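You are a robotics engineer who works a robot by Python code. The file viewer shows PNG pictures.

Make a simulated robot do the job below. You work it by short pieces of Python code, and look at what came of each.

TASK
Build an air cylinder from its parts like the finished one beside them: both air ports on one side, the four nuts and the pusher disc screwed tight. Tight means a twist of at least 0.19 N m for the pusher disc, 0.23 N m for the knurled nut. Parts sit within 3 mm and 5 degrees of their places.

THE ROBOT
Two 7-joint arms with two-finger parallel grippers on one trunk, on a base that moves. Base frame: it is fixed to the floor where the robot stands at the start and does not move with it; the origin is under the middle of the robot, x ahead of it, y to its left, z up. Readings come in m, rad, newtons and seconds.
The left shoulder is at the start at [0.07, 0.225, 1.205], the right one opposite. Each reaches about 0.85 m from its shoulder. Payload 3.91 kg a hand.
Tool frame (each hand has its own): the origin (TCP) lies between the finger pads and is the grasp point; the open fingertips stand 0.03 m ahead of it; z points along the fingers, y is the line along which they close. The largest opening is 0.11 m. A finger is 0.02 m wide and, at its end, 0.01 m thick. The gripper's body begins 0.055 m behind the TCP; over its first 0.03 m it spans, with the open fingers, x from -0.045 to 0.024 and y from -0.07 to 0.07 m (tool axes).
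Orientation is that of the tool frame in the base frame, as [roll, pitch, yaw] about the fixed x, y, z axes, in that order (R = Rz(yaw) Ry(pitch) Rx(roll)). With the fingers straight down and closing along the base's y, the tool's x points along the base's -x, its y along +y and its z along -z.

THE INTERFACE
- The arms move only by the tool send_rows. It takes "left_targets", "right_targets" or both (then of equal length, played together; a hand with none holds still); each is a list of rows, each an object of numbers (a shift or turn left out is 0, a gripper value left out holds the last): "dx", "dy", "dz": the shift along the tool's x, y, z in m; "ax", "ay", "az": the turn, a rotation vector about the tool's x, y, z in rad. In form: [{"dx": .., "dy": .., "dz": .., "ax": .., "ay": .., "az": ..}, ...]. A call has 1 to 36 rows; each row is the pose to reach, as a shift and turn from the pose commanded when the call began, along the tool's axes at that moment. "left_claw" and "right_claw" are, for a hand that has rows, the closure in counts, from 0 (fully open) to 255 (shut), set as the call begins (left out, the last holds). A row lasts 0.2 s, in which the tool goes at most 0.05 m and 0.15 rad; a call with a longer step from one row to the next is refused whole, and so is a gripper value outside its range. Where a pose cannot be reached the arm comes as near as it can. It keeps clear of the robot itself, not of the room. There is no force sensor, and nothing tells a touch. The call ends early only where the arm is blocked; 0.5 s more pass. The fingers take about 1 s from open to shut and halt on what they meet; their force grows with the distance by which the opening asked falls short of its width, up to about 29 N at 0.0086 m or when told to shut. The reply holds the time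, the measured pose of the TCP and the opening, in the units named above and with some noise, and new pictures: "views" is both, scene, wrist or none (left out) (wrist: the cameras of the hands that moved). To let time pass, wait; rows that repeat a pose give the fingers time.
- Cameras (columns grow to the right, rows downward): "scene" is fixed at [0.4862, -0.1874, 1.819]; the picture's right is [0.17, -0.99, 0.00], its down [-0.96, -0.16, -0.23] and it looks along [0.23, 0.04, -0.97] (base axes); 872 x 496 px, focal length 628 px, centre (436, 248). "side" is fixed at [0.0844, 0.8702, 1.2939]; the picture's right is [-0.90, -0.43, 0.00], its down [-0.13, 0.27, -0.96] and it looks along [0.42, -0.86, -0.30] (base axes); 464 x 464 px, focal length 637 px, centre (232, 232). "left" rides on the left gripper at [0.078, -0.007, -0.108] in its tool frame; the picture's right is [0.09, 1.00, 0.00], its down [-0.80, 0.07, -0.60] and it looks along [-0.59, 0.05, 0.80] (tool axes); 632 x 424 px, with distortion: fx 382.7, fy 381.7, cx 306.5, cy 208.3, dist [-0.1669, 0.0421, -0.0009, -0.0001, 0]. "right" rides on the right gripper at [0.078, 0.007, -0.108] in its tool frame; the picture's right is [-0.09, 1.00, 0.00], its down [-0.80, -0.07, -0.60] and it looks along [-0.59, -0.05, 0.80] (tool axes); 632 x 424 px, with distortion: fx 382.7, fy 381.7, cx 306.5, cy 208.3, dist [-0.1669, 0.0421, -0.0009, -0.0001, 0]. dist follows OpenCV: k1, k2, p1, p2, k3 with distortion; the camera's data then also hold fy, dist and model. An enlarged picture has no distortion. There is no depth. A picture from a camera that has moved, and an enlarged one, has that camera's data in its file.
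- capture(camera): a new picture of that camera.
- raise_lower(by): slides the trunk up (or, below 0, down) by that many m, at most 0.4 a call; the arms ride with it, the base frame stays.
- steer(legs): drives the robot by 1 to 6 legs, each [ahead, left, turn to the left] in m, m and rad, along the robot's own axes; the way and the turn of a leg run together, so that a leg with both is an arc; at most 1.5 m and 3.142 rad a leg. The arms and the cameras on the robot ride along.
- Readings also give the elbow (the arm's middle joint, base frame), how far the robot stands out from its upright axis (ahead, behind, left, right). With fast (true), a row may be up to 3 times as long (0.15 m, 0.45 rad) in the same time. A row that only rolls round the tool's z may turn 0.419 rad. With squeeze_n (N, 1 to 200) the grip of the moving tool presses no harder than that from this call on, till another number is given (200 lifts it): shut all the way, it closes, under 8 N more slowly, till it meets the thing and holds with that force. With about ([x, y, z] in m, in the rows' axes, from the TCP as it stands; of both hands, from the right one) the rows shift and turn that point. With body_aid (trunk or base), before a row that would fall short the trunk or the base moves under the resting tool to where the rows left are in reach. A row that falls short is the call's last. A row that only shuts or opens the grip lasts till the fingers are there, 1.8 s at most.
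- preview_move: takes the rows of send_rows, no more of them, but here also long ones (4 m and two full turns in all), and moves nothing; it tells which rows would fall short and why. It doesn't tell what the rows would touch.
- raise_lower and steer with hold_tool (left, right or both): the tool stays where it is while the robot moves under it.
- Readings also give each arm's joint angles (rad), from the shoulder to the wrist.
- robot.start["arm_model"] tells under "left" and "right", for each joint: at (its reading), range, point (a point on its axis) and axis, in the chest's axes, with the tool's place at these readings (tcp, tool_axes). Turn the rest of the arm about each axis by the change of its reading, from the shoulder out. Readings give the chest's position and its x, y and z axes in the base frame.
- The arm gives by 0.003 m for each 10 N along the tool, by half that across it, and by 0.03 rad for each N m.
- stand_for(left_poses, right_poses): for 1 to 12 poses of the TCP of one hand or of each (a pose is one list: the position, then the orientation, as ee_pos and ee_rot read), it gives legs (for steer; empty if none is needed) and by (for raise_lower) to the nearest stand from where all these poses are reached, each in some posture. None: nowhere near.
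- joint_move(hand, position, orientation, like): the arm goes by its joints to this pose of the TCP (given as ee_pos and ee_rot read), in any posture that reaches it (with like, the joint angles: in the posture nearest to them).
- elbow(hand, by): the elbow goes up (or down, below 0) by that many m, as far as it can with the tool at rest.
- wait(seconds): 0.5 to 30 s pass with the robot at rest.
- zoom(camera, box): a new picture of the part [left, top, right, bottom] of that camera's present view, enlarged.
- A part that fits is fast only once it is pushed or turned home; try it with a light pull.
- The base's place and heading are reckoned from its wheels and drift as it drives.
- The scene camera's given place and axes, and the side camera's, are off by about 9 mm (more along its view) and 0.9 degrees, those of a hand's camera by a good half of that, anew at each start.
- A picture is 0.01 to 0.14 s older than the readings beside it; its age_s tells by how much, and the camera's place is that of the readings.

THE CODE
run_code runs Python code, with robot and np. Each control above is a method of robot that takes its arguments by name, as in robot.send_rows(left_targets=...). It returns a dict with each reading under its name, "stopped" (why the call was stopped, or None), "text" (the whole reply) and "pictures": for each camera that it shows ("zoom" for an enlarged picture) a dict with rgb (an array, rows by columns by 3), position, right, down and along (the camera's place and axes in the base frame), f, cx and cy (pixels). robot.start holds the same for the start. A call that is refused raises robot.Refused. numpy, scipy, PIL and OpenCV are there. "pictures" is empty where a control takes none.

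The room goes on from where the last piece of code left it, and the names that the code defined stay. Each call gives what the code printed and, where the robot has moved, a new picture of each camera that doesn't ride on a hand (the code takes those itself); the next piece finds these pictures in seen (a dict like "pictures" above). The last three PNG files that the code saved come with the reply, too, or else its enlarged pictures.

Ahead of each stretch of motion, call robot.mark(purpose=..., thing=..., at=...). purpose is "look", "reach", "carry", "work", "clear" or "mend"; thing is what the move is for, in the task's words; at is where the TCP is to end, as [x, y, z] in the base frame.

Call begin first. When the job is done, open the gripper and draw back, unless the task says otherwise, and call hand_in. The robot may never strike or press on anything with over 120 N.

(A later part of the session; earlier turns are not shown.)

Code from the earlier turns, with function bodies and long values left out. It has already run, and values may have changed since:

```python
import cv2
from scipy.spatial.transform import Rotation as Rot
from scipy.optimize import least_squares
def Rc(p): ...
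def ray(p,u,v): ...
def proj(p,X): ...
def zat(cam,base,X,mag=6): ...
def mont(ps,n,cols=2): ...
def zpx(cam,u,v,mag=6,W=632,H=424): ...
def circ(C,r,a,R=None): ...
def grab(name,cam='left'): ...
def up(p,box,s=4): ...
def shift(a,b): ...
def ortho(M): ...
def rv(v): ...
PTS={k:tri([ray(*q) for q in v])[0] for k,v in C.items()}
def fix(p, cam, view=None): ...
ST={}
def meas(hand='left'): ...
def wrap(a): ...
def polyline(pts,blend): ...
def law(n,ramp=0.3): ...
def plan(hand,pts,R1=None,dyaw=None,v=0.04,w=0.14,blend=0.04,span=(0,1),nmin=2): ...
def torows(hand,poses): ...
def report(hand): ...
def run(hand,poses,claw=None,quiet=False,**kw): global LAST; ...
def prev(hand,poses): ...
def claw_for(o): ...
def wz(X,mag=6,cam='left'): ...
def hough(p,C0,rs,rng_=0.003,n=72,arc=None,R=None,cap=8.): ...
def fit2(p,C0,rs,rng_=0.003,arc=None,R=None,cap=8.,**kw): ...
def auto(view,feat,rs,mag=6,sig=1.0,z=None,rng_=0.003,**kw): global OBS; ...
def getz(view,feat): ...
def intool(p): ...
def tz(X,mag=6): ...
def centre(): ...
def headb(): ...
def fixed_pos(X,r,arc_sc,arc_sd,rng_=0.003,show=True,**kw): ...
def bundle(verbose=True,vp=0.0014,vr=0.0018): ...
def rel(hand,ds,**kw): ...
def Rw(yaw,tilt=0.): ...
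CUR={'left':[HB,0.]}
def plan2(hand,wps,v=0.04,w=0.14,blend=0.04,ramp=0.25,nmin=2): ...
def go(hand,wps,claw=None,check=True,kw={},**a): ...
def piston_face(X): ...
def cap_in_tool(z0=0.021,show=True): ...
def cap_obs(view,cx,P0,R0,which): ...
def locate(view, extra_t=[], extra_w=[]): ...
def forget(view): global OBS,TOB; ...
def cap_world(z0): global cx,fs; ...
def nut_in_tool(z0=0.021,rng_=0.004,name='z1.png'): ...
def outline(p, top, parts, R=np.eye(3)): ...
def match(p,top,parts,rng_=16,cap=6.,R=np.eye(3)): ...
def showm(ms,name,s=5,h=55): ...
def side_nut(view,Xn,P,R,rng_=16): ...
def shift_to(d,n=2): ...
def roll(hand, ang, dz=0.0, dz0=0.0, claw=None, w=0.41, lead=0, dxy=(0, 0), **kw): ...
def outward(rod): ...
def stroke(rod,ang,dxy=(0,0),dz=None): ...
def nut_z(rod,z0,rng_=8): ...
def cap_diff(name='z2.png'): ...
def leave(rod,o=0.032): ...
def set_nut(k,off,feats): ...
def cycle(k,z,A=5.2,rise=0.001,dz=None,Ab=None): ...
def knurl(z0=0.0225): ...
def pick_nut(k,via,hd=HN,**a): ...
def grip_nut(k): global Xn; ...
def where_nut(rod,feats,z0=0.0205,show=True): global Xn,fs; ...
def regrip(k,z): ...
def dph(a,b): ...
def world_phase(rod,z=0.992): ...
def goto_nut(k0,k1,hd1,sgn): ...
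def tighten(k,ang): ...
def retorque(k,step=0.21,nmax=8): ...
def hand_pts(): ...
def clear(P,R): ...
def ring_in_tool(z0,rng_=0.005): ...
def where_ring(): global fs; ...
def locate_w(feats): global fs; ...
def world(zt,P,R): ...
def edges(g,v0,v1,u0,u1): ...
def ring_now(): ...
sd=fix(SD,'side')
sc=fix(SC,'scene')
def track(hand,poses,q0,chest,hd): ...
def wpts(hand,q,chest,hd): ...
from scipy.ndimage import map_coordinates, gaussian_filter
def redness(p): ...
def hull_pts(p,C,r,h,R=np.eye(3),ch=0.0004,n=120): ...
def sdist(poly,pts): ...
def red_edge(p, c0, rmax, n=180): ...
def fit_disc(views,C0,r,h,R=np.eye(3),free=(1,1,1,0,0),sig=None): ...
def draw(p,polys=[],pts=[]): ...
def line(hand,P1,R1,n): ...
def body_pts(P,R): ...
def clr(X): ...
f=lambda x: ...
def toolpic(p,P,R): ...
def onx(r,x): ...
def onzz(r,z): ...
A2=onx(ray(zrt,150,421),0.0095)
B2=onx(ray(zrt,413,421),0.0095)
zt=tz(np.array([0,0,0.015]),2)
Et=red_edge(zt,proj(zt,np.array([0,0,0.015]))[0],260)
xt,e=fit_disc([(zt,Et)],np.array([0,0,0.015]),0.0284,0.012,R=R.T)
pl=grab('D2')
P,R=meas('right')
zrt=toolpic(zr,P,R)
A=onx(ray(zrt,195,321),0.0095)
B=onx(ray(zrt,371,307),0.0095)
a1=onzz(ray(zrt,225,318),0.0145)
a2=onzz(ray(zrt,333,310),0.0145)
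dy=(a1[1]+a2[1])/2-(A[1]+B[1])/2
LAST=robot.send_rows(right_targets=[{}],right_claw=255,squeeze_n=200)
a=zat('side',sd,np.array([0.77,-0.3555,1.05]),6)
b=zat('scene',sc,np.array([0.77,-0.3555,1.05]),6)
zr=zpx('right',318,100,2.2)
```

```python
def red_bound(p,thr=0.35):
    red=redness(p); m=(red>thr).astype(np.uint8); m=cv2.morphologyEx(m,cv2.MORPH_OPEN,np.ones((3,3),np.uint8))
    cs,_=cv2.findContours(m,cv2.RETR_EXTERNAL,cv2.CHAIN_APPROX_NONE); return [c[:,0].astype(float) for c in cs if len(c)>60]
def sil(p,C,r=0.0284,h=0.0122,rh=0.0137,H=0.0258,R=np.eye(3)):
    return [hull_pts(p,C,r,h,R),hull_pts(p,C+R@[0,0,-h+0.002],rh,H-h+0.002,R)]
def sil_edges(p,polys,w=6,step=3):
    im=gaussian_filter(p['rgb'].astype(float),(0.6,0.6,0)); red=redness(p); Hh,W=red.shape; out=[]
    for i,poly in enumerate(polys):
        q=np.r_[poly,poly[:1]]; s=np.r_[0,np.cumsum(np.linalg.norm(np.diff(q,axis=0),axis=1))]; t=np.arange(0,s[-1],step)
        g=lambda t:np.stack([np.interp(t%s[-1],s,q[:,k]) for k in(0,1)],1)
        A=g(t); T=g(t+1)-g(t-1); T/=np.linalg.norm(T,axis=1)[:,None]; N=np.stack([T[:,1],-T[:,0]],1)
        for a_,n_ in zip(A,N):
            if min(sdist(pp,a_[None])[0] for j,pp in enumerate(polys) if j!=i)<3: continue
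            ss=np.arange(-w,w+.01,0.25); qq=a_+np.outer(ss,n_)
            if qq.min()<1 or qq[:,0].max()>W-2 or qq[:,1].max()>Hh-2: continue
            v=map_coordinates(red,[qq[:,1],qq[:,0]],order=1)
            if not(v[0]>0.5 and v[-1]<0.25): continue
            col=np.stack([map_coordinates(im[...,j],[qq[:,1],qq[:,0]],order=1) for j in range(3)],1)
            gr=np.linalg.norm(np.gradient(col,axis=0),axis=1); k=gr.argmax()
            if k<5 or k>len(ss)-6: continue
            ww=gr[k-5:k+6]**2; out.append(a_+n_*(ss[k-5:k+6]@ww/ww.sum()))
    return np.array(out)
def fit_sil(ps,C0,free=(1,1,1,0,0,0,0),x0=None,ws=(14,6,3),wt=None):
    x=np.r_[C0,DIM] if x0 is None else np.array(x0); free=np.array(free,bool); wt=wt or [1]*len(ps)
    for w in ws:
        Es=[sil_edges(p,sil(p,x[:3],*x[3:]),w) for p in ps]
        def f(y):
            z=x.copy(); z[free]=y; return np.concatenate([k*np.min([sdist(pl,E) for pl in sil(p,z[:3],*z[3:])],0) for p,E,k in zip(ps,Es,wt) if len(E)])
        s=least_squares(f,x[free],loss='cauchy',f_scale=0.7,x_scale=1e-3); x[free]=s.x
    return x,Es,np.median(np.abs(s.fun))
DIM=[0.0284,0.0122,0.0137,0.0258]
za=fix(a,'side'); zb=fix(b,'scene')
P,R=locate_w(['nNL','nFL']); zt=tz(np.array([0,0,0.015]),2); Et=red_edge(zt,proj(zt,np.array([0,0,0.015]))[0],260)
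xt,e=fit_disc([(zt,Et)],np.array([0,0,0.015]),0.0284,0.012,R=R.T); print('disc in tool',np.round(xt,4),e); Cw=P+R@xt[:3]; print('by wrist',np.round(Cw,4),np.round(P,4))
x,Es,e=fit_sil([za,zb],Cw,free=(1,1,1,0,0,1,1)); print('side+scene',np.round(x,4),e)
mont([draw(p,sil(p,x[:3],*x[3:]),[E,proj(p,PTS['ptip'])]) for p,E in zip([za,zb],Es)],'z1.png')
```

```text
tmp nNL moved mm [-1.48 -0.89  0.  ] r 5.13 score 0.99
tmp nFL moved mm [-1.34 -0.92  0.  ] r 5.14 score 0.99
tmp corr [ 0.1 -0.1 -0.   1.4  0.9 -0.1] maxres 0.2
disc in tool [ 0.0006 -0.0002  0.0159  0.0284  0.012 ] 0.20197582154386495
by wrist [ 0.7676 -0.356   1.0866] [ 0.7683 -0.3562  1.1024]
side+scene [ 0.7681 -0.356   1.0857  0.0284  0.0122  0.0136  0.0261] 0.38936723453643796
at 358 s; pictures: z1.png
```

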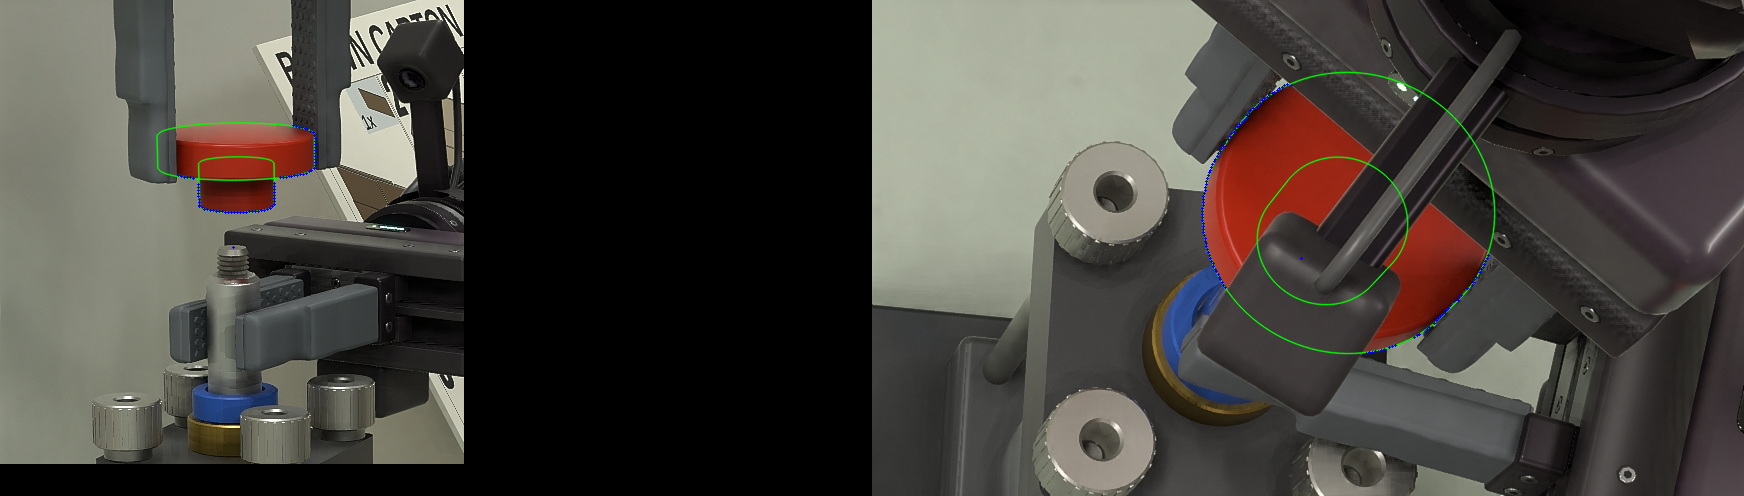

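```python
DIM=[0.0284,0.0122,0.0136,0.0260]
STUD=np.array([0.7698,-0.3555,1.0444])
F=fit2(zr,STUD,(0.0040,0.0052),0.006,cap=8); print('stud by right cam',np.round(F['C'],4),F['r'],F['score'])
def rcam(z=None):
    z=zpx('right',318,100,2.2) if z is None else z; q=dict(z); q['position']=RCP; q['right'],q['down'],q['along']=RCR.T; return q
RCR=ortho(Rc(zr)); RCP=np.array(zr['position'])+(STUD-F['C'])
zq=rcam(zr)
x2,Es,e=fit_sil([zq],x[:3],free=(1,1,0,0,0,0,0),ws=(25,10,4)); print(np.round(x2,4),e)
x3,Es3,e=fit_sil([zq],x[:3],free=(1,1,1,0,0,0,0),ws=(25,10,4)); print(np.round(x3,4),e)
print('side stud',proj(za,STUD))
mont([draw(zq,sil(zq,x2[:3],*x2[3:]),[Es[0],proj(zq,circ(STUD,F['r'],np.linspace(0,6.28,30),np.eye(3))),proj(zq,np.array([[0.7698,-0.3555,z] for z in np.arange(1.02,1.08,0.004)]))]),up(za,(170,190,300,290),4)],'z1.png')
```

```text
stud by right cam [ 0.7694 -0.3596  1.0444] 0.0046711836083650074 0.9896325571561202
[ 0.767  -0.3604  1.0857  0.0284  0.0122  0.0136  0.026 ] 0.3890021148789158
[ 0.7685 -0.3501  1.0827  0.0284  0.0122  0.0136  0.026 ] 0.4444646588053981
side stud [[232.6442 247.1023]]
at 358 s; pictures: z1.png
```

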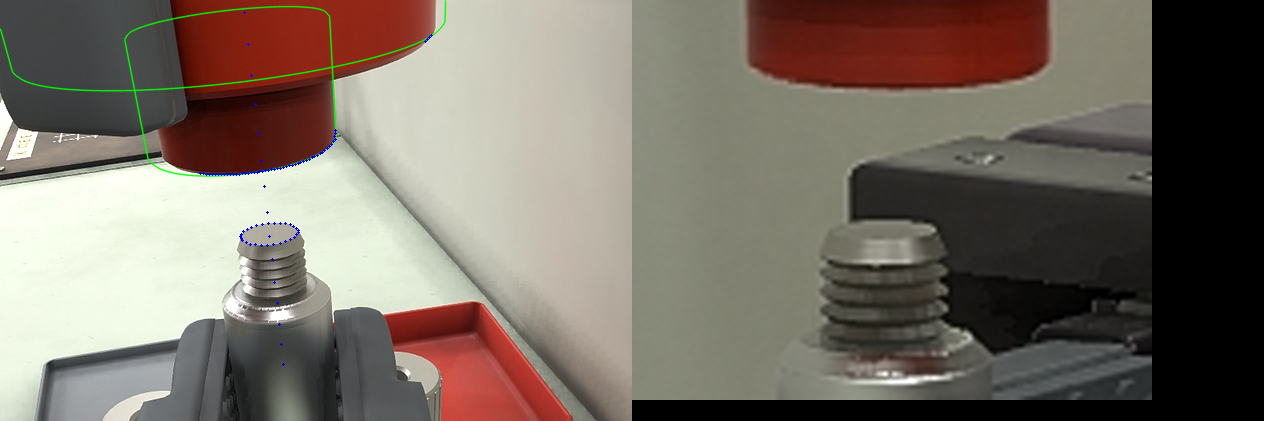

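```python
robot.mark(purpose='carry',thing='pusher disc',at=[0.770,-0.3555,1.086])
d=np.array([0.0018,0.0005,-0.0158]); P0,R0=ST['left']
run('left',[(P0+np.r_[d[:2]*min(1,k*2),d[2]*k],R0) for k in law(4)])
def look_disc(C0,name='z1.png',scene=True):
    global za,zb,zr
    za=fix(zat('side',sd,np.array([0.77,-0.3555,1.05]),6),'side'); zb=fix(zat('scene',sc,np.array([0.77,-0.3555,1.05]),6),'scene'); zr=zpx('right',318,100,2.2)
    x,Es,e=fit_sil([za,zb],C0); print('disc',np.round(x[:3],4),'off mm',np.round((x[:2]-STUD[:2])*1000,2),'hub bottom',round(x[2]-DIM[3],4),'e',round(e,2),[len(E) for E in Es])
    mont([draw(za,sil(za,x[:3],*x[3:]),[Es[0]]),draw(zb,sil(zb,x[:3],*x[3:]),[Es[1]])[:,150:750],zr],name,3); return x[:3]
C=look_disc(x[:3]+d)
zt=tz(np.array([0,0,0.015]),2); Et=red_edge(zt,proj(zt,np.array([0,0,0.015]))[0],260); P,R=meas('left')
xt,e=fit_disc([(zt,Et)],np.array([0,0,0.015]),0.0284,0.012,R=R.T); print('disc in tool',np.round(xt,4),e)
```

```text
t=359.3 stop=None P=[ 0.7685 -0.3565  1.0876] dP(mm)=[-3.3 -1.5  1.4] dR(mrad)=[-0.6  0.3 -0.4] yaw=2.550 open=0.0564 q=[1.77, 0.236, -1.948, 1.616, -1.232, 0.173, 2.691] chestz=1.3914
disc [ 0.7701 -0.3554  1.0712] off mm [0.27 0.13] hub bottom 1.0452 e 0.45 [71, 113]
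disc in tool [ 0.0006 -0.0002  0.0158  0.0284  0.012 ] 0.2228612568226016
at 359 s; pictures: scene, side, z1.png
```

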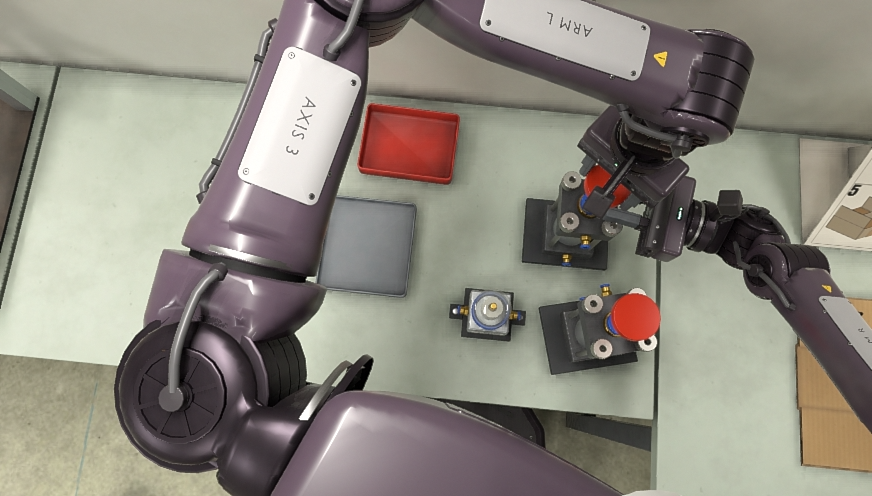

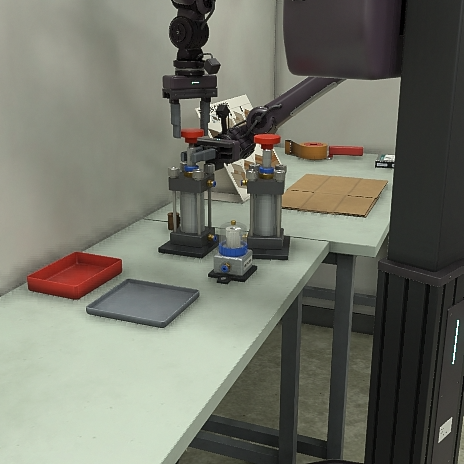

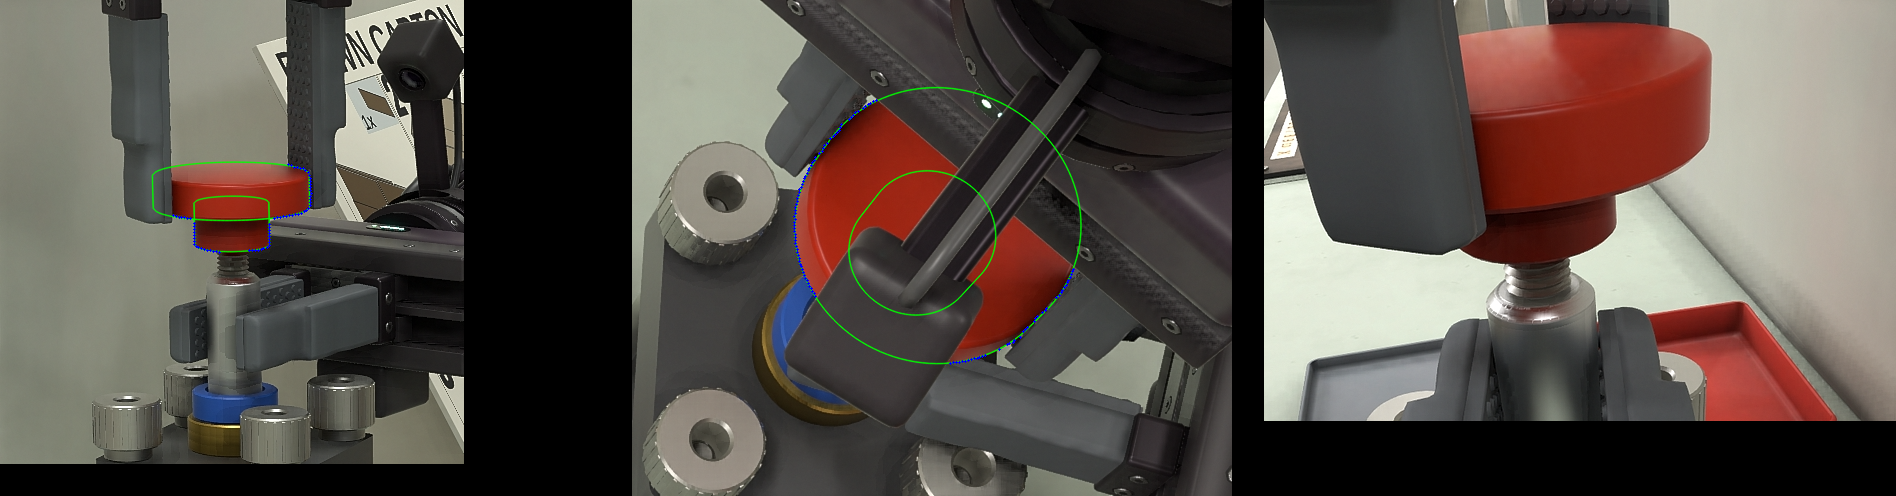

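```python
def roll2(ang,dz=0.,e=(0,0),dxy=(0,0),claw=None,w=0.41,lead=0,dz0=0.,**kw):
    P0,R0=ST['left']; e=np.r_[e,0]
    for n in range(2,40):
        u=law(n,min(0.3,2.0/n))
        if np.abs(np.diff(np.r_[0,u])*ang).max()<=w: break
    off=np.r_[dxy,-dz0]; ps=[(P0+off,R0)]*lead
    for k in u:
        Rk=R0@rv([0,0,ang*k]); ps.append((P0+off+R0@e-Rk@e+np.array([0,0,-dz*k]),Rk))
    t=robot.preview_move(left_targets=torows('left',ps))['text']
    if 'every row is in reach' not in t: print('NOT RUN',t); return None
    r=run('left',ps,claw,**kw); CUR['left'][0]-=ang; return r
robot.mark(purpose='work',thing='pusher disc',at=[0.770,-0.3555,1.085])
PIT=0.00175
roll2(5.5,dz=PIT*5.5/2/np.pi,e=(0.0006,-0.0002),dz0=0.0003,dxy=(-0.0002,0))
C=look_disc(C-[0,0,0.001]); print(LAST['right_ee_pos'],LAST['right_opening'])
```

```text
t=363.1 stop=None P=[ 0.769  -0.3577  1.0839] dP(mm)=[-2.5 -3.2 -0.5] dR(mrad)=[-5.  -5.6  2.1] yaw=-2.948 open=0.0564 q=[2.061, 0.066, -2.337, 1.696, -0.794, 0.389, -2.58] chestz=1.3914
disc [ 0.77   -0.3555  1.067 ] off mm [ 0.15 -0.02] hub bottom 1.041 e 0.31 [110, 127]
[0.7695, -0.3721, 1.0122] 0.0194
at 363 s; pictures: scene, side, z1.png
```

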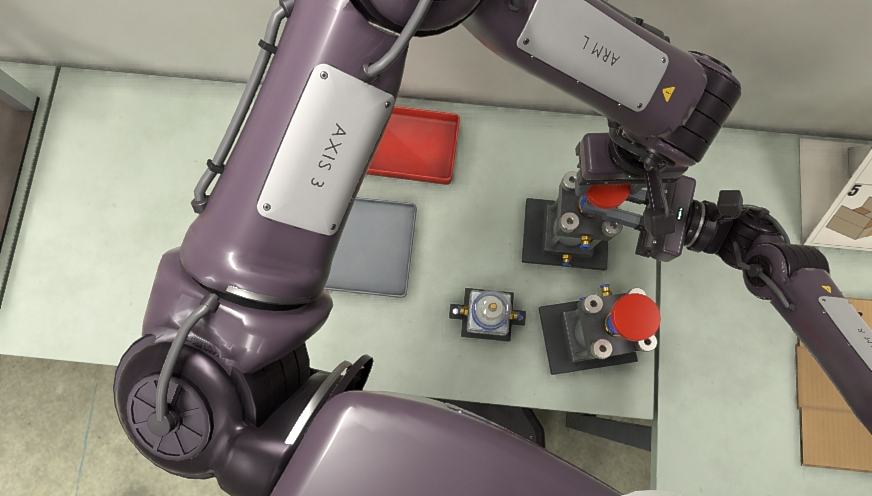

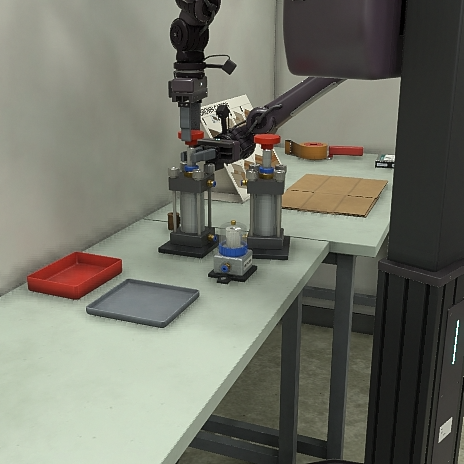

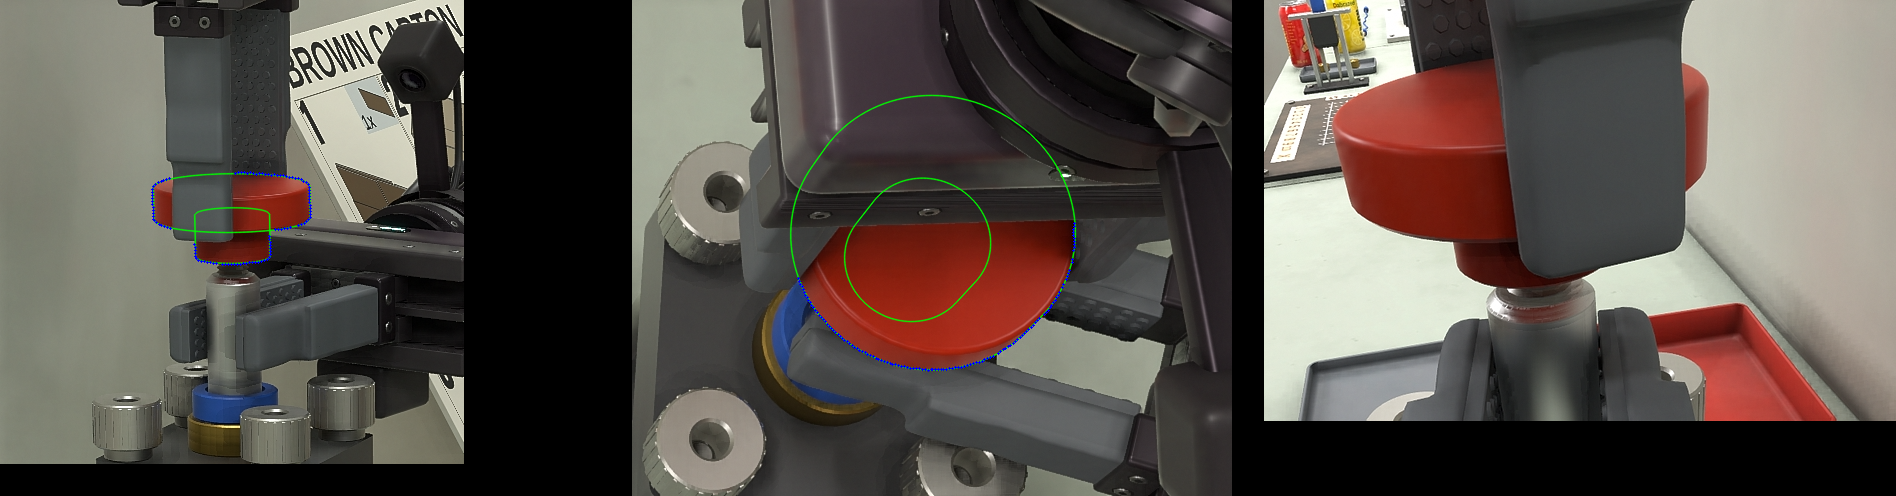

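```python
def grip(c,hand='left'):
    global LAST
    LAST=robot.send_rows(**{hand+'_targets':[{}],hand+'_claw':int(c)}); return LAST[hand+'_opening']
def disc_in_tool():
    global zt,Et
    zt=tz(np.array([0,0,0.015]),2); Et=red_edge(zt,proj(zt,np.array([0,0,0.015]))[0],260); P,R=meas('left')
    xt,e=fit_disc([(zt,Et)],np.array([0,0,0.015]),0.0284,0.012,R=R.T); print('disc in tool mm',np.round(xt[:3]*1000,2),round(e,2)); return xt[:3]
disc_in_tool()
print(grip(claw_for(0.066)))
C=look_disc(C); e1=disc_in_tool(); report('left')
```

```text
disc in tool mm [ 0.6  -0.29 15.96] 0.21
0.0657
disc [ 0.7696 -0.3552  1.0669] off mm [-0.16  0.34] hub bottom 1.0409 e 0.31 [108, 130]
disc in tool mm [ 0.37  0.37 16.53] 0.17
t=363.8 stop=None P=[ 0.7676 -0.3564  1.0845] dP(mm)=[-3.9 -1.9  0.1] dR(mrad)=[ 6.2 -4.2  4.8] yaw=-2.945 open=0.0657 q=[2.061, 0.058, -2.337, 1.689, -0.801, 0.4, -2.581] chestz=1.3915
at 364 s; pictures: scene, side, z1.png
```

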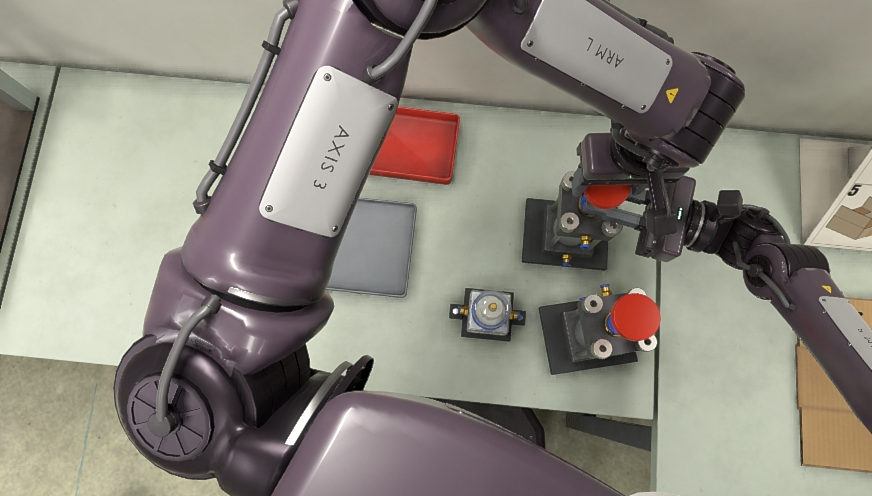

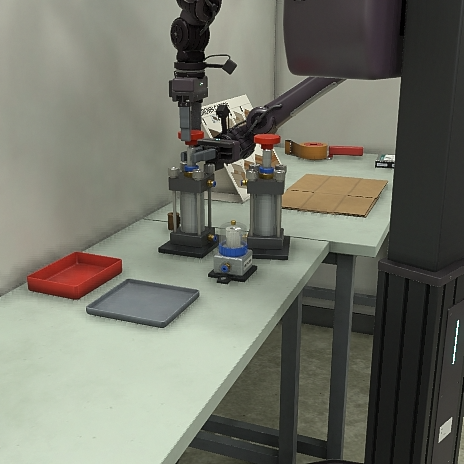

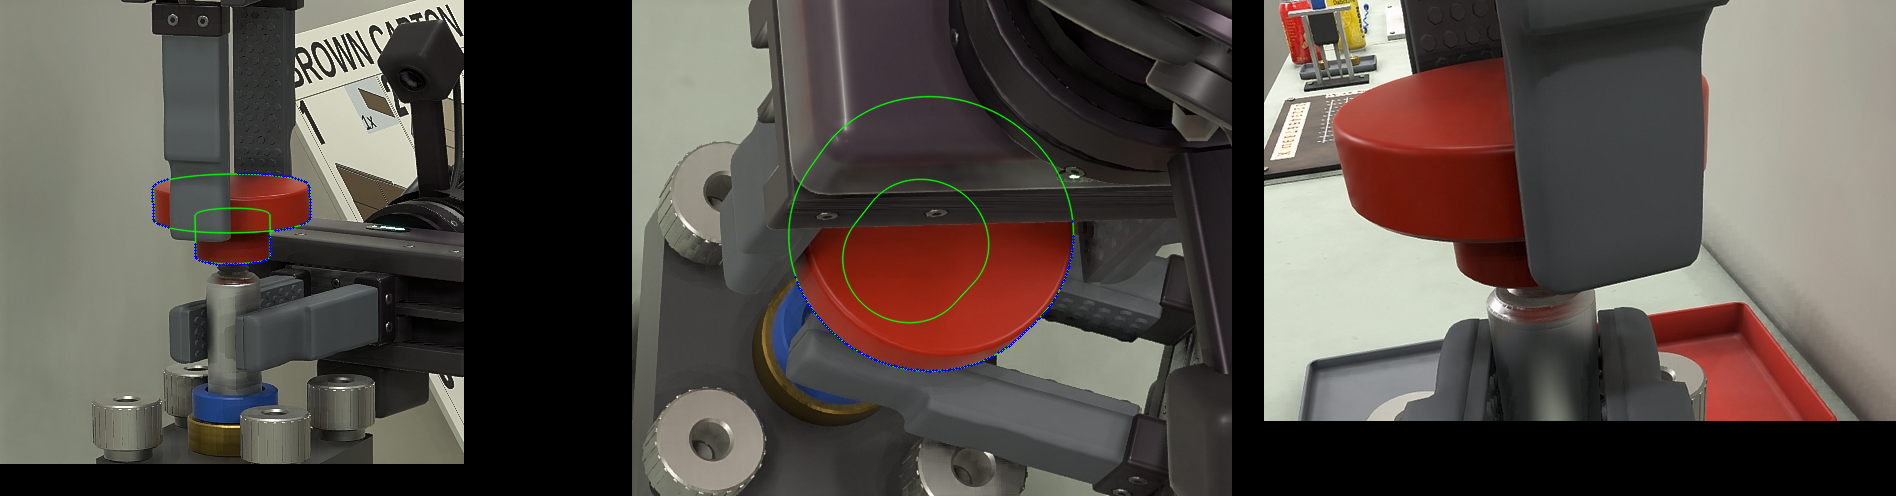

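```python
def cycle(ang=5.5,back=5.5,dz=None,look=True):
    global C,e1
    if back: 
        if roll2(-back,quiet=True) is None: return
    e1=disc_in_tool(); assert np.abs(e1[:2]).max()<0.003
    P0,R0=ST['left']; d=R0@np.r_[e1[:2],0]
    if np.abs(e1[:2]).max()>0.0006: rel('left',[d],claw=255,quiet=True); e=(0,0)
    else: grip(255); e=tuple(e1[:2])
    if LAST['left_opening']>0.058: grip(255)
    print('open',LAST['left_opening'])
    roll2(ang,dz=PIT*ang/2/np.pi if dz is None else dz,e=e)
    if look: C=look_disc(C-[0,0,0.001]); print(LAST['right_ee_pos'],LAST['right_ee_rot'],LAST['right_opening'])
cycle()
```

```text
disc in tool mm [ 0.46  0.53 17.42] 0.13
open 0.0564
t=372.2 stop=None P=[ 0.7683 -0.3576  1.0824] dP(mm)=[-3.7 -3.3 -0.5] dR(mrad)=[ 3.4 -2.4  0.1] yaw=-2.950 open=0.0564 q=[2.033, 0.082, -2.302, 1.682, -0.846, 0.382, -2.611] chestz=1.3908
disc [ 0.7697 -0.3552  1.0654] off mm [-0.06  0.25] hub bottom 1.0394 e 0.34 [113, 127]
[0.7686, -0.3715, 1.0116] [0.001, -1.567, -1.689] 0.0193
at 372 s; pictures: scene, side, z1.png
```

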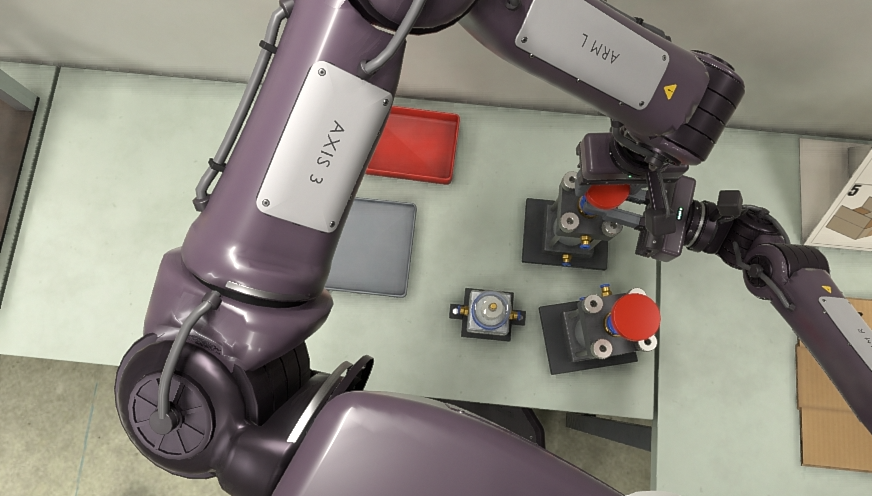

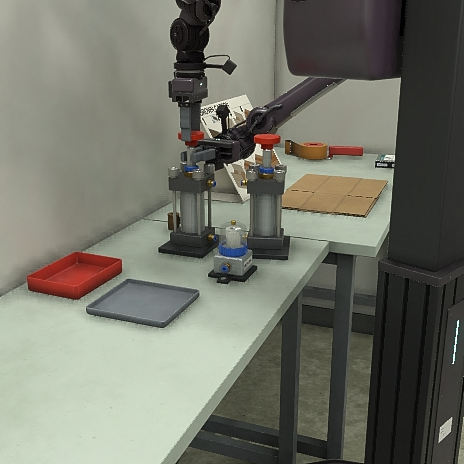

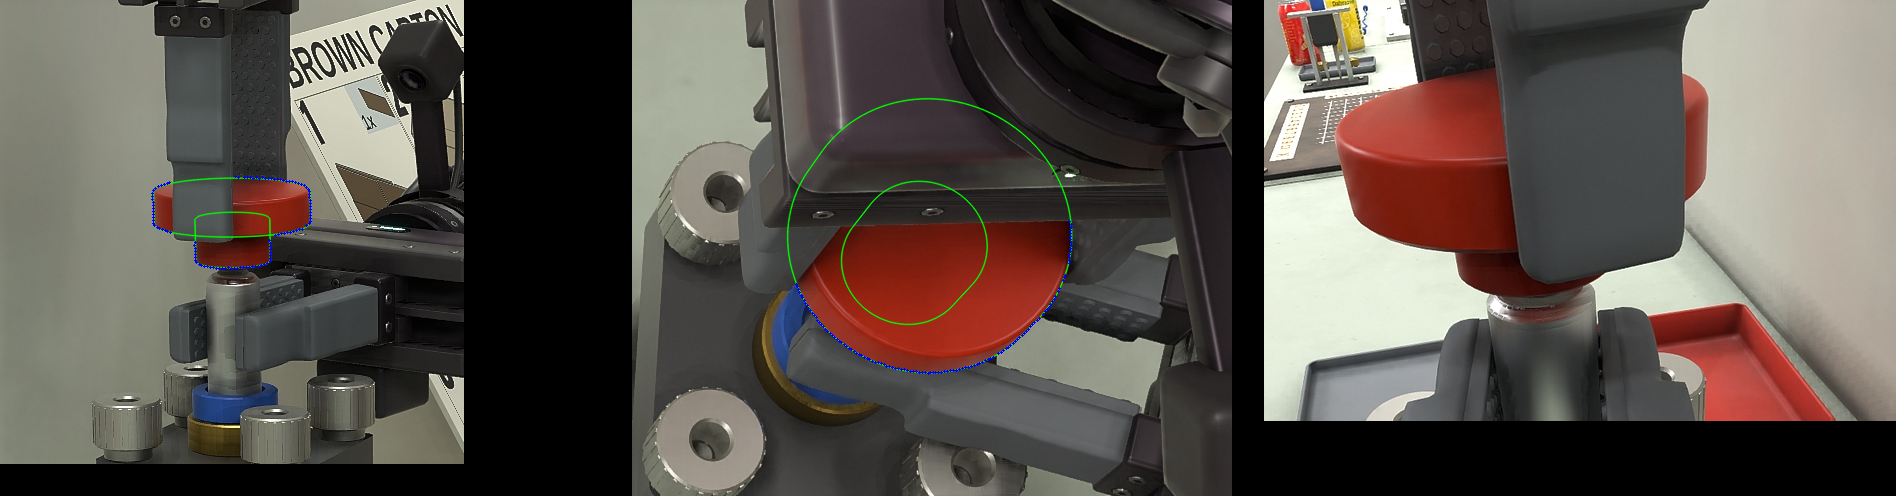

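```python
fa=fix(zat('side',sd,np.array([0.61,-0.408,1.05]),6),'side'); fb=fix(zat('scene',sc,np.array([0.61,-0.408,1.05]),6),'scene')
xf,Es,e=fit_sil([fa,fb],np.array([0.61,-0.406,1.06]),ws=(30,14,6,3)); print('finished disc',np.round(xf[:3],4),e,[len(E) for E in Es])
def cycle(ang=5.5,back=5.5,dz=None,sink=0.,look=True):
    global C,e1
    grip(claw_for(0.066)); assert LAST['left_opening']>0.063
    if roll2(-back,dz=sink,quiet=True) is None: return
    e1=disc_in_tool(); assert np.abs(e1[:2]).max()<0.003
    P0,R0=ST['left']; d=R0@np.r_[e1[:2],0]
    if np.abs(e1[:2]).max()>0.0007: rel('left',[d],claw=255,quiet=True); e=(0,0)
    else: grip(255); e=tuple(e1[:2])
    if LAST['left_opening']>0.058: grip(255)
    print('open',LAST['left_opening'])
    roll2(ang,dz=PIT*ang/2/np.pi if dz is None else dz,e=e)
    if look: C=look_disc(C-[0,0,0.001]); print(LAST['right_ee_pos'],LAST['right_ee_rot'],LAST['right_opening'])
cycle(sink=0.002)
if C[2]-DIM[3]>1.0368: cycle(sink=0.0003)
```

```text
finished disc [ 0.6121 -0.4088  1.0612] 0.5511897789791915 [124, 281]
disc in tool mm [ 0.41 -0.77 15.26] 0.14
open 0.0566
t=381.2 stop=None P=[ 0.769  -0.3552  1.0794] dP(mm)=[-2.3 -0.5  0.1] dR(mrad)=[ 6.  -1.3  2.2] yaw=-2.948 open=0.0566 q=[2.028, 0.077, -2.307, 1.679, -0.843, 0.379, -2.609] chestz=1.39
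disc [ 0.7697 -0.3554  1.0639] off mm [-0.06  0.12] hub bottom 1.0379 e 0.28 [107, 124]
[0.7686, -0.3715, 1.0116] [-0.079, -1.566, -1.612] 0.0193
disc in tool mm [ 0.42 -0.76 15.24] 0.14
open 0.0565
t=390.6 stop=None P=[ 0.7679 -0.3555  1.0784] dP(mm)=[-2.6 -0.4  1. ] dR(mrad)=[ 5.1 -1.6  2.6] yaw=-2.947 open=0.0565 q=[2.032, 0.063, -2.327, 1.679, -0.817, 0.382, -2.595] chestz=1.3923
disc [ 0.7695 -0.3551  1.0625] off mm [-0.25  0.37] hub bottom 1.0365 e 0.25 [97, 125]
[0.7685, -0.3715, 1.0117] [0.704, -1.568, -2.396] 0.0193
at 391 s; pictures: scene, side, z1.png
```

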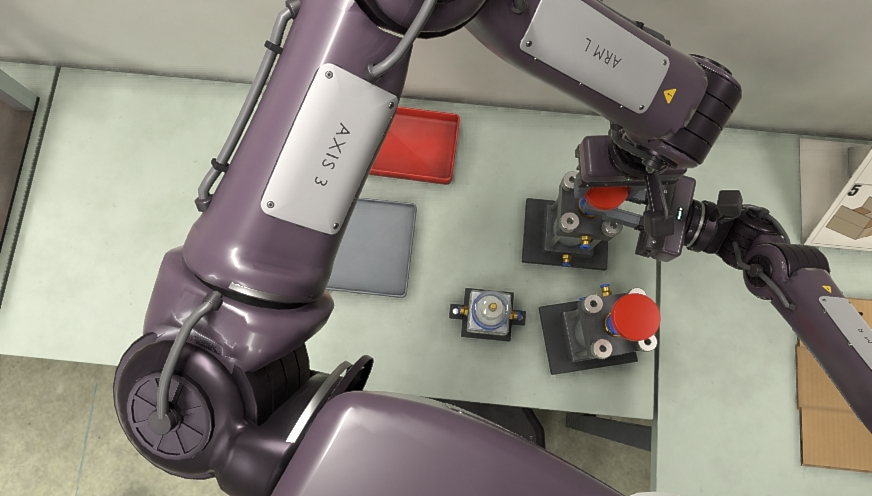

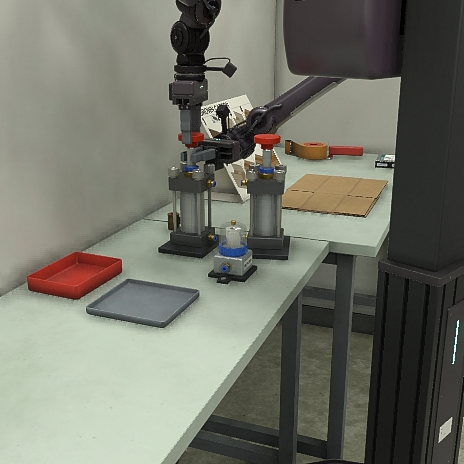

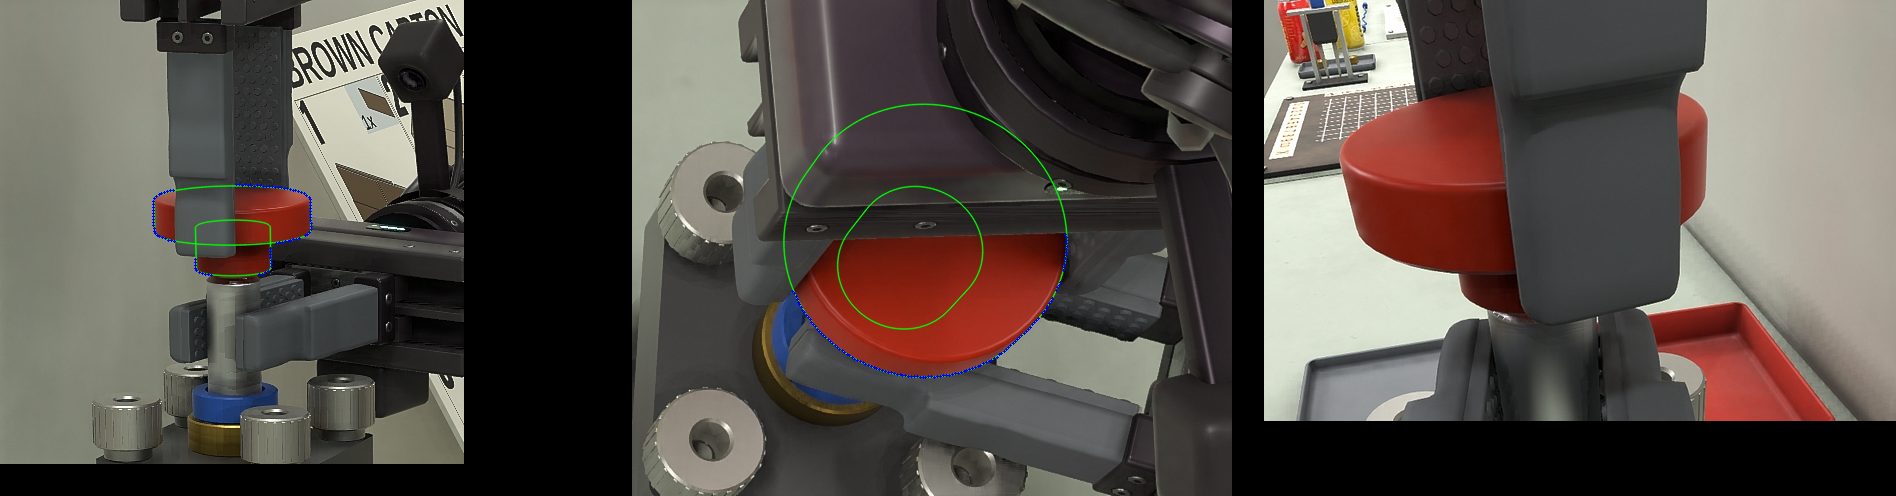

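```python
def rbg(): return [zpx('right',215,45,6)['rgb'] for i in range(1)][0]
def yaws(n=6):
    out=[]
    for i in range(n):
        Pl,Rl=meas('left');Pr,Rr_=meas('right'); out.append([Rot.from_matrix(Rl@ST['left'][1].T).as_rotvec()[2],Rot.from_matrix(Rr_@ST['right'][1].T).as_rotvec()[2]])
    return np.round(np.mean(out,0)*1000,1),np.round(np.std(out,0)*1000,1)
BG0=robot.capture(camera='right')['pictures']['right']; print('yaw err before',yaws())
cycle(dz=0.0012)
BG1=robot.capture(camera='right')['pictures']['right']; print('yaw err after',yaws())
for box in((20,20,150,130),(450,30,620,120)):
    x0,y0,x1,y1=box; print(shift(BG0['rgb'][y0:y1,x0:x1],BG1['rgb'][y0:y1,x0:x1]))
mont([BG0,BG1],'z2.png')
```

```text
yaw err before (array([ 2.6, -0.5]), array([0., 0.]))
disc in tool mm [-0.14  1.52 14.68] 0.18
open 0.0567
t=399.6 stop=None P=[ 0.7682 -0.3557  1.0761] dP(mm)=[-3.2 -1.8 -0.2] dR(mrad)=[2.9 2.  5.6] yaw=-2.944 open=0.0567 q=[2.026, 0.07, -2.327, 1.679, -0.815, 0.377, -2.597] chestz=1.3922
disc [ 0.7701 -0.3549  1.0611] off mm [0.26 0.65] hub bottom 1.0351 e 0.29 [96, 121]
[0.7686, -0.3716, 1.0117] [-0.63, -1.566, -1.065] 0.0196
yaw err after (array([ 5.6, -4.4]), array([0., 0.]))
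((0.44121380764549656, 0.7223428150103643), 0.9415580872547479)
((-0.17073648193770907, 0.06728186282818882), 0.41574723526283547)
at 400 s; pictures: scene, side, z1.png, z2.png
```

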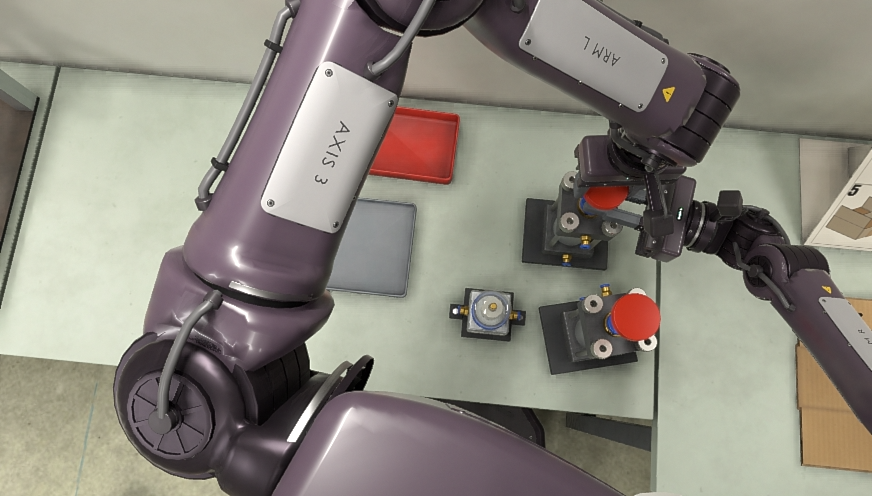

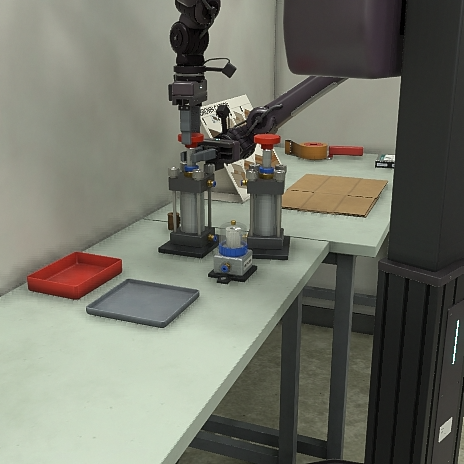

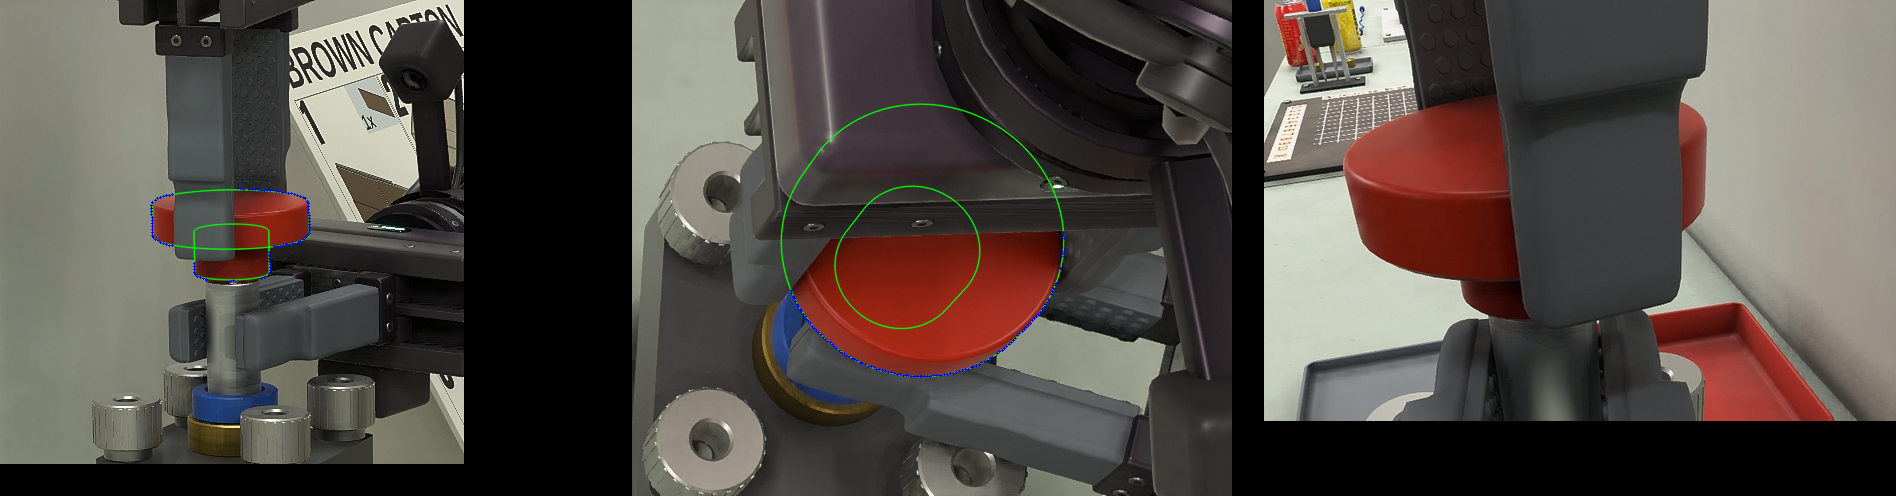

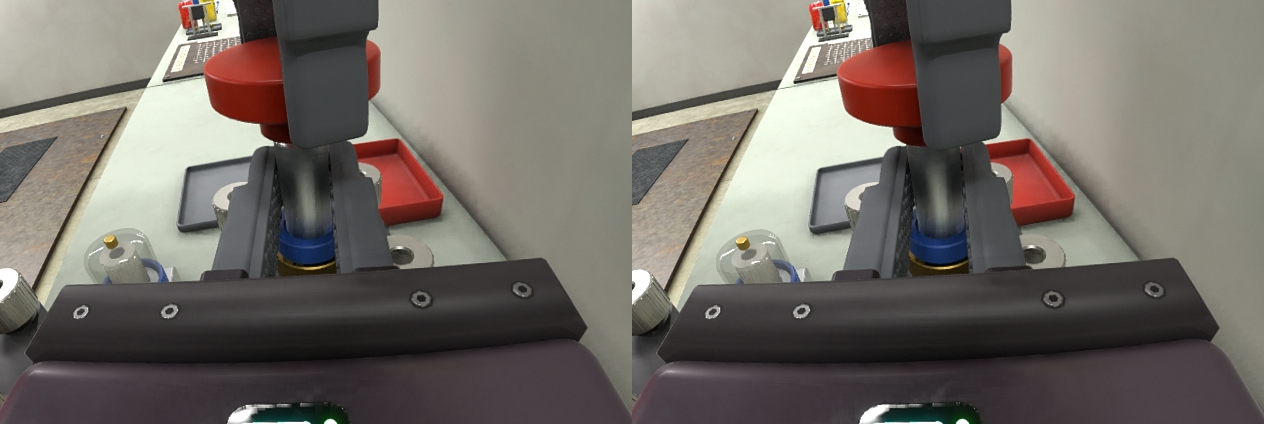

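```python
def bgs(): return [zpx('right',u,v,6) for u,v in((200,30),(70,150),(420,170))]
def yaw_from(A,B):
    out=[]
    for a_,b_ in zip(A,B):
        (dx,dy),q=shift(a_['rgb'],b_['rgb']); out.append((round(dx/a_['f']*1000,2),round(dy/a_['f']*1000,2),round(q,2)))
    return out
L0=bgs()
grip(claw_for(0.066)); U0=bgs(); print('rebound right cam mrad',yaw_from(L0,U0),'yaws',yaws(1)[0])
roll2(-2.6,quiet=True); e1=disc_in_tool(); print('yaws free',yaws(1)[0])
P0,R0=ST['left']; rel('left',[R0@np.r_[e1[:2],0]],claw=255,quiet=True)
if LAST['left_opening']>0.058: grip(255)
U1=bgs(); print('gripped',yaw_from(U0,U1),yaws(1)[0],LAST['left_opening'])
roll2(1.6,dz=0.0001,w=0.25); L1=bgs(); print('loaded',yaw_from(U1,L1),yaws(1)[0],LAST['right_opening'],LAST['left_joint angles'])
C=look_disc(C)
```

```text
rebound right cam mrad [(4.96, -1.02, 0.83), (4.91, -2.76, 0.54), (1.98, 0.29, 0.39)] yaws [1.8 0.7]
disc in tool mm [ 0.3  -0.41 14.55] 0.17
yaws free [-1.4  1.2]
gripped [(1.53, -0.89, 0.34), (1.88, -0.95, 0.71), (0.26, -0.24, 0.53)] [-0.1  2.1] 0.0563
t=406.1 stop=None P=[ 0.7693 -0.3563  1.0761] dP(mm)=[-2.6 -2.7 -0.1] dR(mrad)=[ 0.8 -2.4  4.2] yaw=-1.946 open=0.0563 q=[1.911, 0.148, -2.176, 1.646, -0.998, 0.29, -1.696] chestz=1.3929
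loaded [(0.04, 0.04, 0.06), (-6.44, 3.02, 0.49), (-0.02, -0.25, 0.31)] [ 4.2 -1.8] 0.0193 [1.911, 0.148, -2.176, 1.646, -0.998, 0.29, -1.696]
disc [ 0.7701 -0.3547  1.061 ] off mm [0.25 0.82] hub bottom 1.035 e 0.27 [66, 98]
at 406 s; pictures: scene, side, z1.png
```

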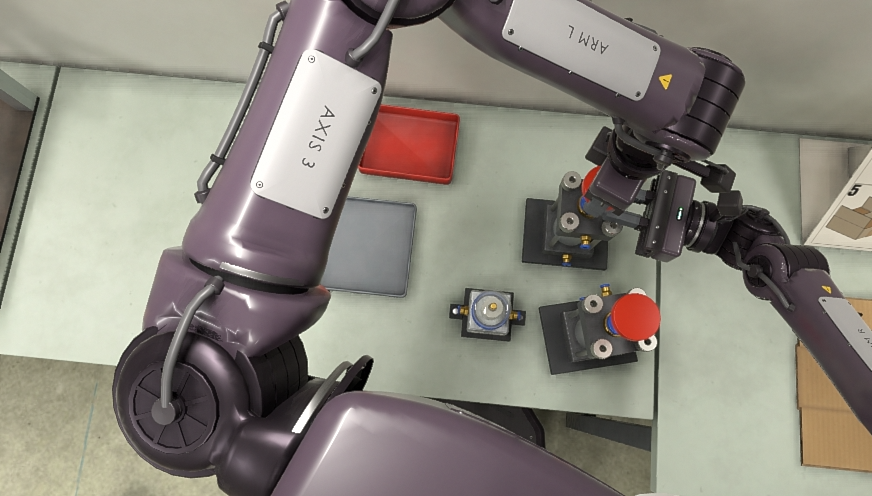

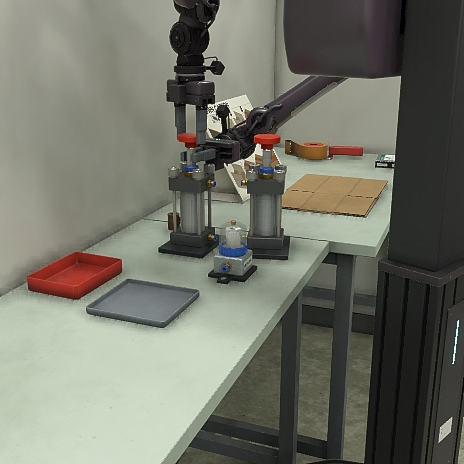

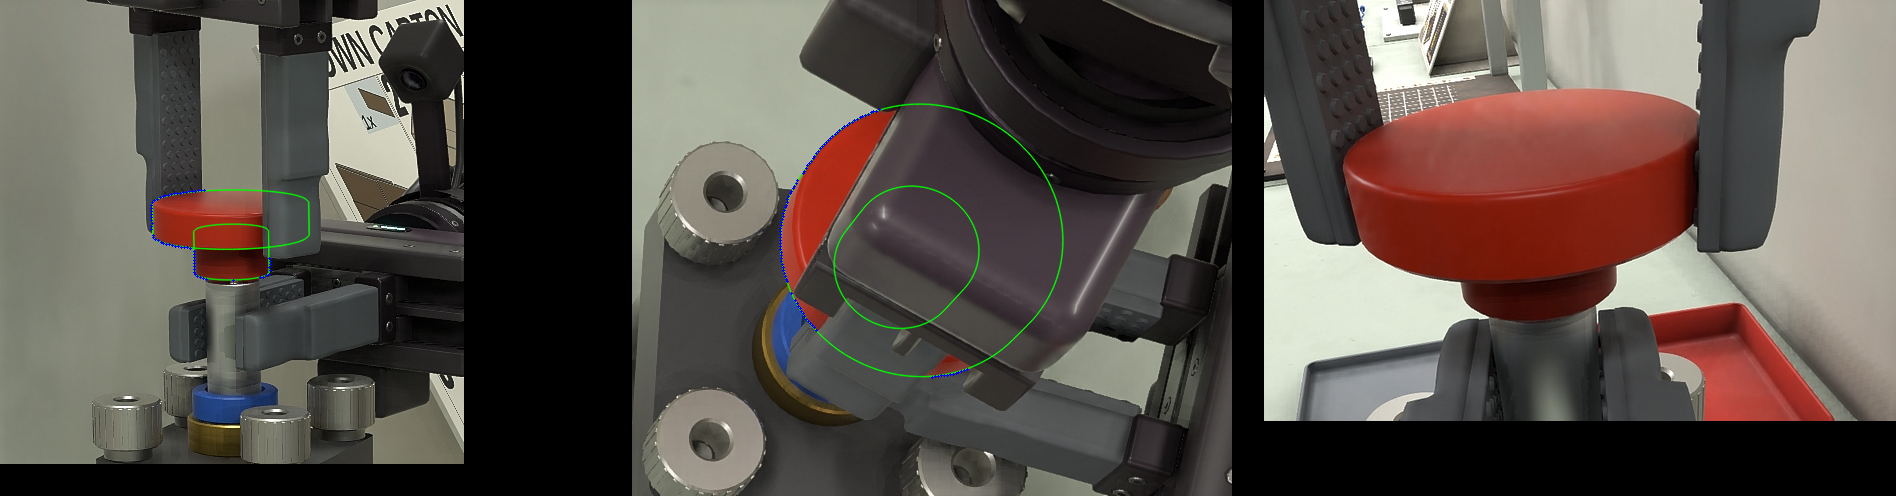

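```python
roll2(0.12,w=0.04); L2=bgs(); print('loaded',yaw_from(U1,L2),yaw_from(L1,L2),yaws(1)[0],LAST['right_opening'],LAST['left_joint angles'])
mont([U1[1],L1[1],L2[1],U1[0],L1[0],L2[0]],'z1.png',3)
```

```text
t=407.2 stop=None P=[ 0.7687 -0.3565  1.0772] dP(mm)=[-3.2 -2.9  1. ] dR(mrad)=[-3.  -1.1  9.4] yaw=-2.061 open=0.0563 q=[1.943, 0.138, -2.21, 1.66, -0.956, 0.311, -1.792] chestz=1.3916
loaded [(-5.53, 2.47, 0.06), (-6.31, 3.76, 0.54), (-0.41, -0.07, 0.45)] [(0.02, 0.55, 0.62), (0.18, 0.57, 0.95), (0.12, 0.06, 1.0)] [ 9.4 -1.9] 0.0194 [1.943, 0.138, -2.21, 1.66, -0.956, 0.311, -1.792]
at 407 s; pictures: scene, side, z1.png
```

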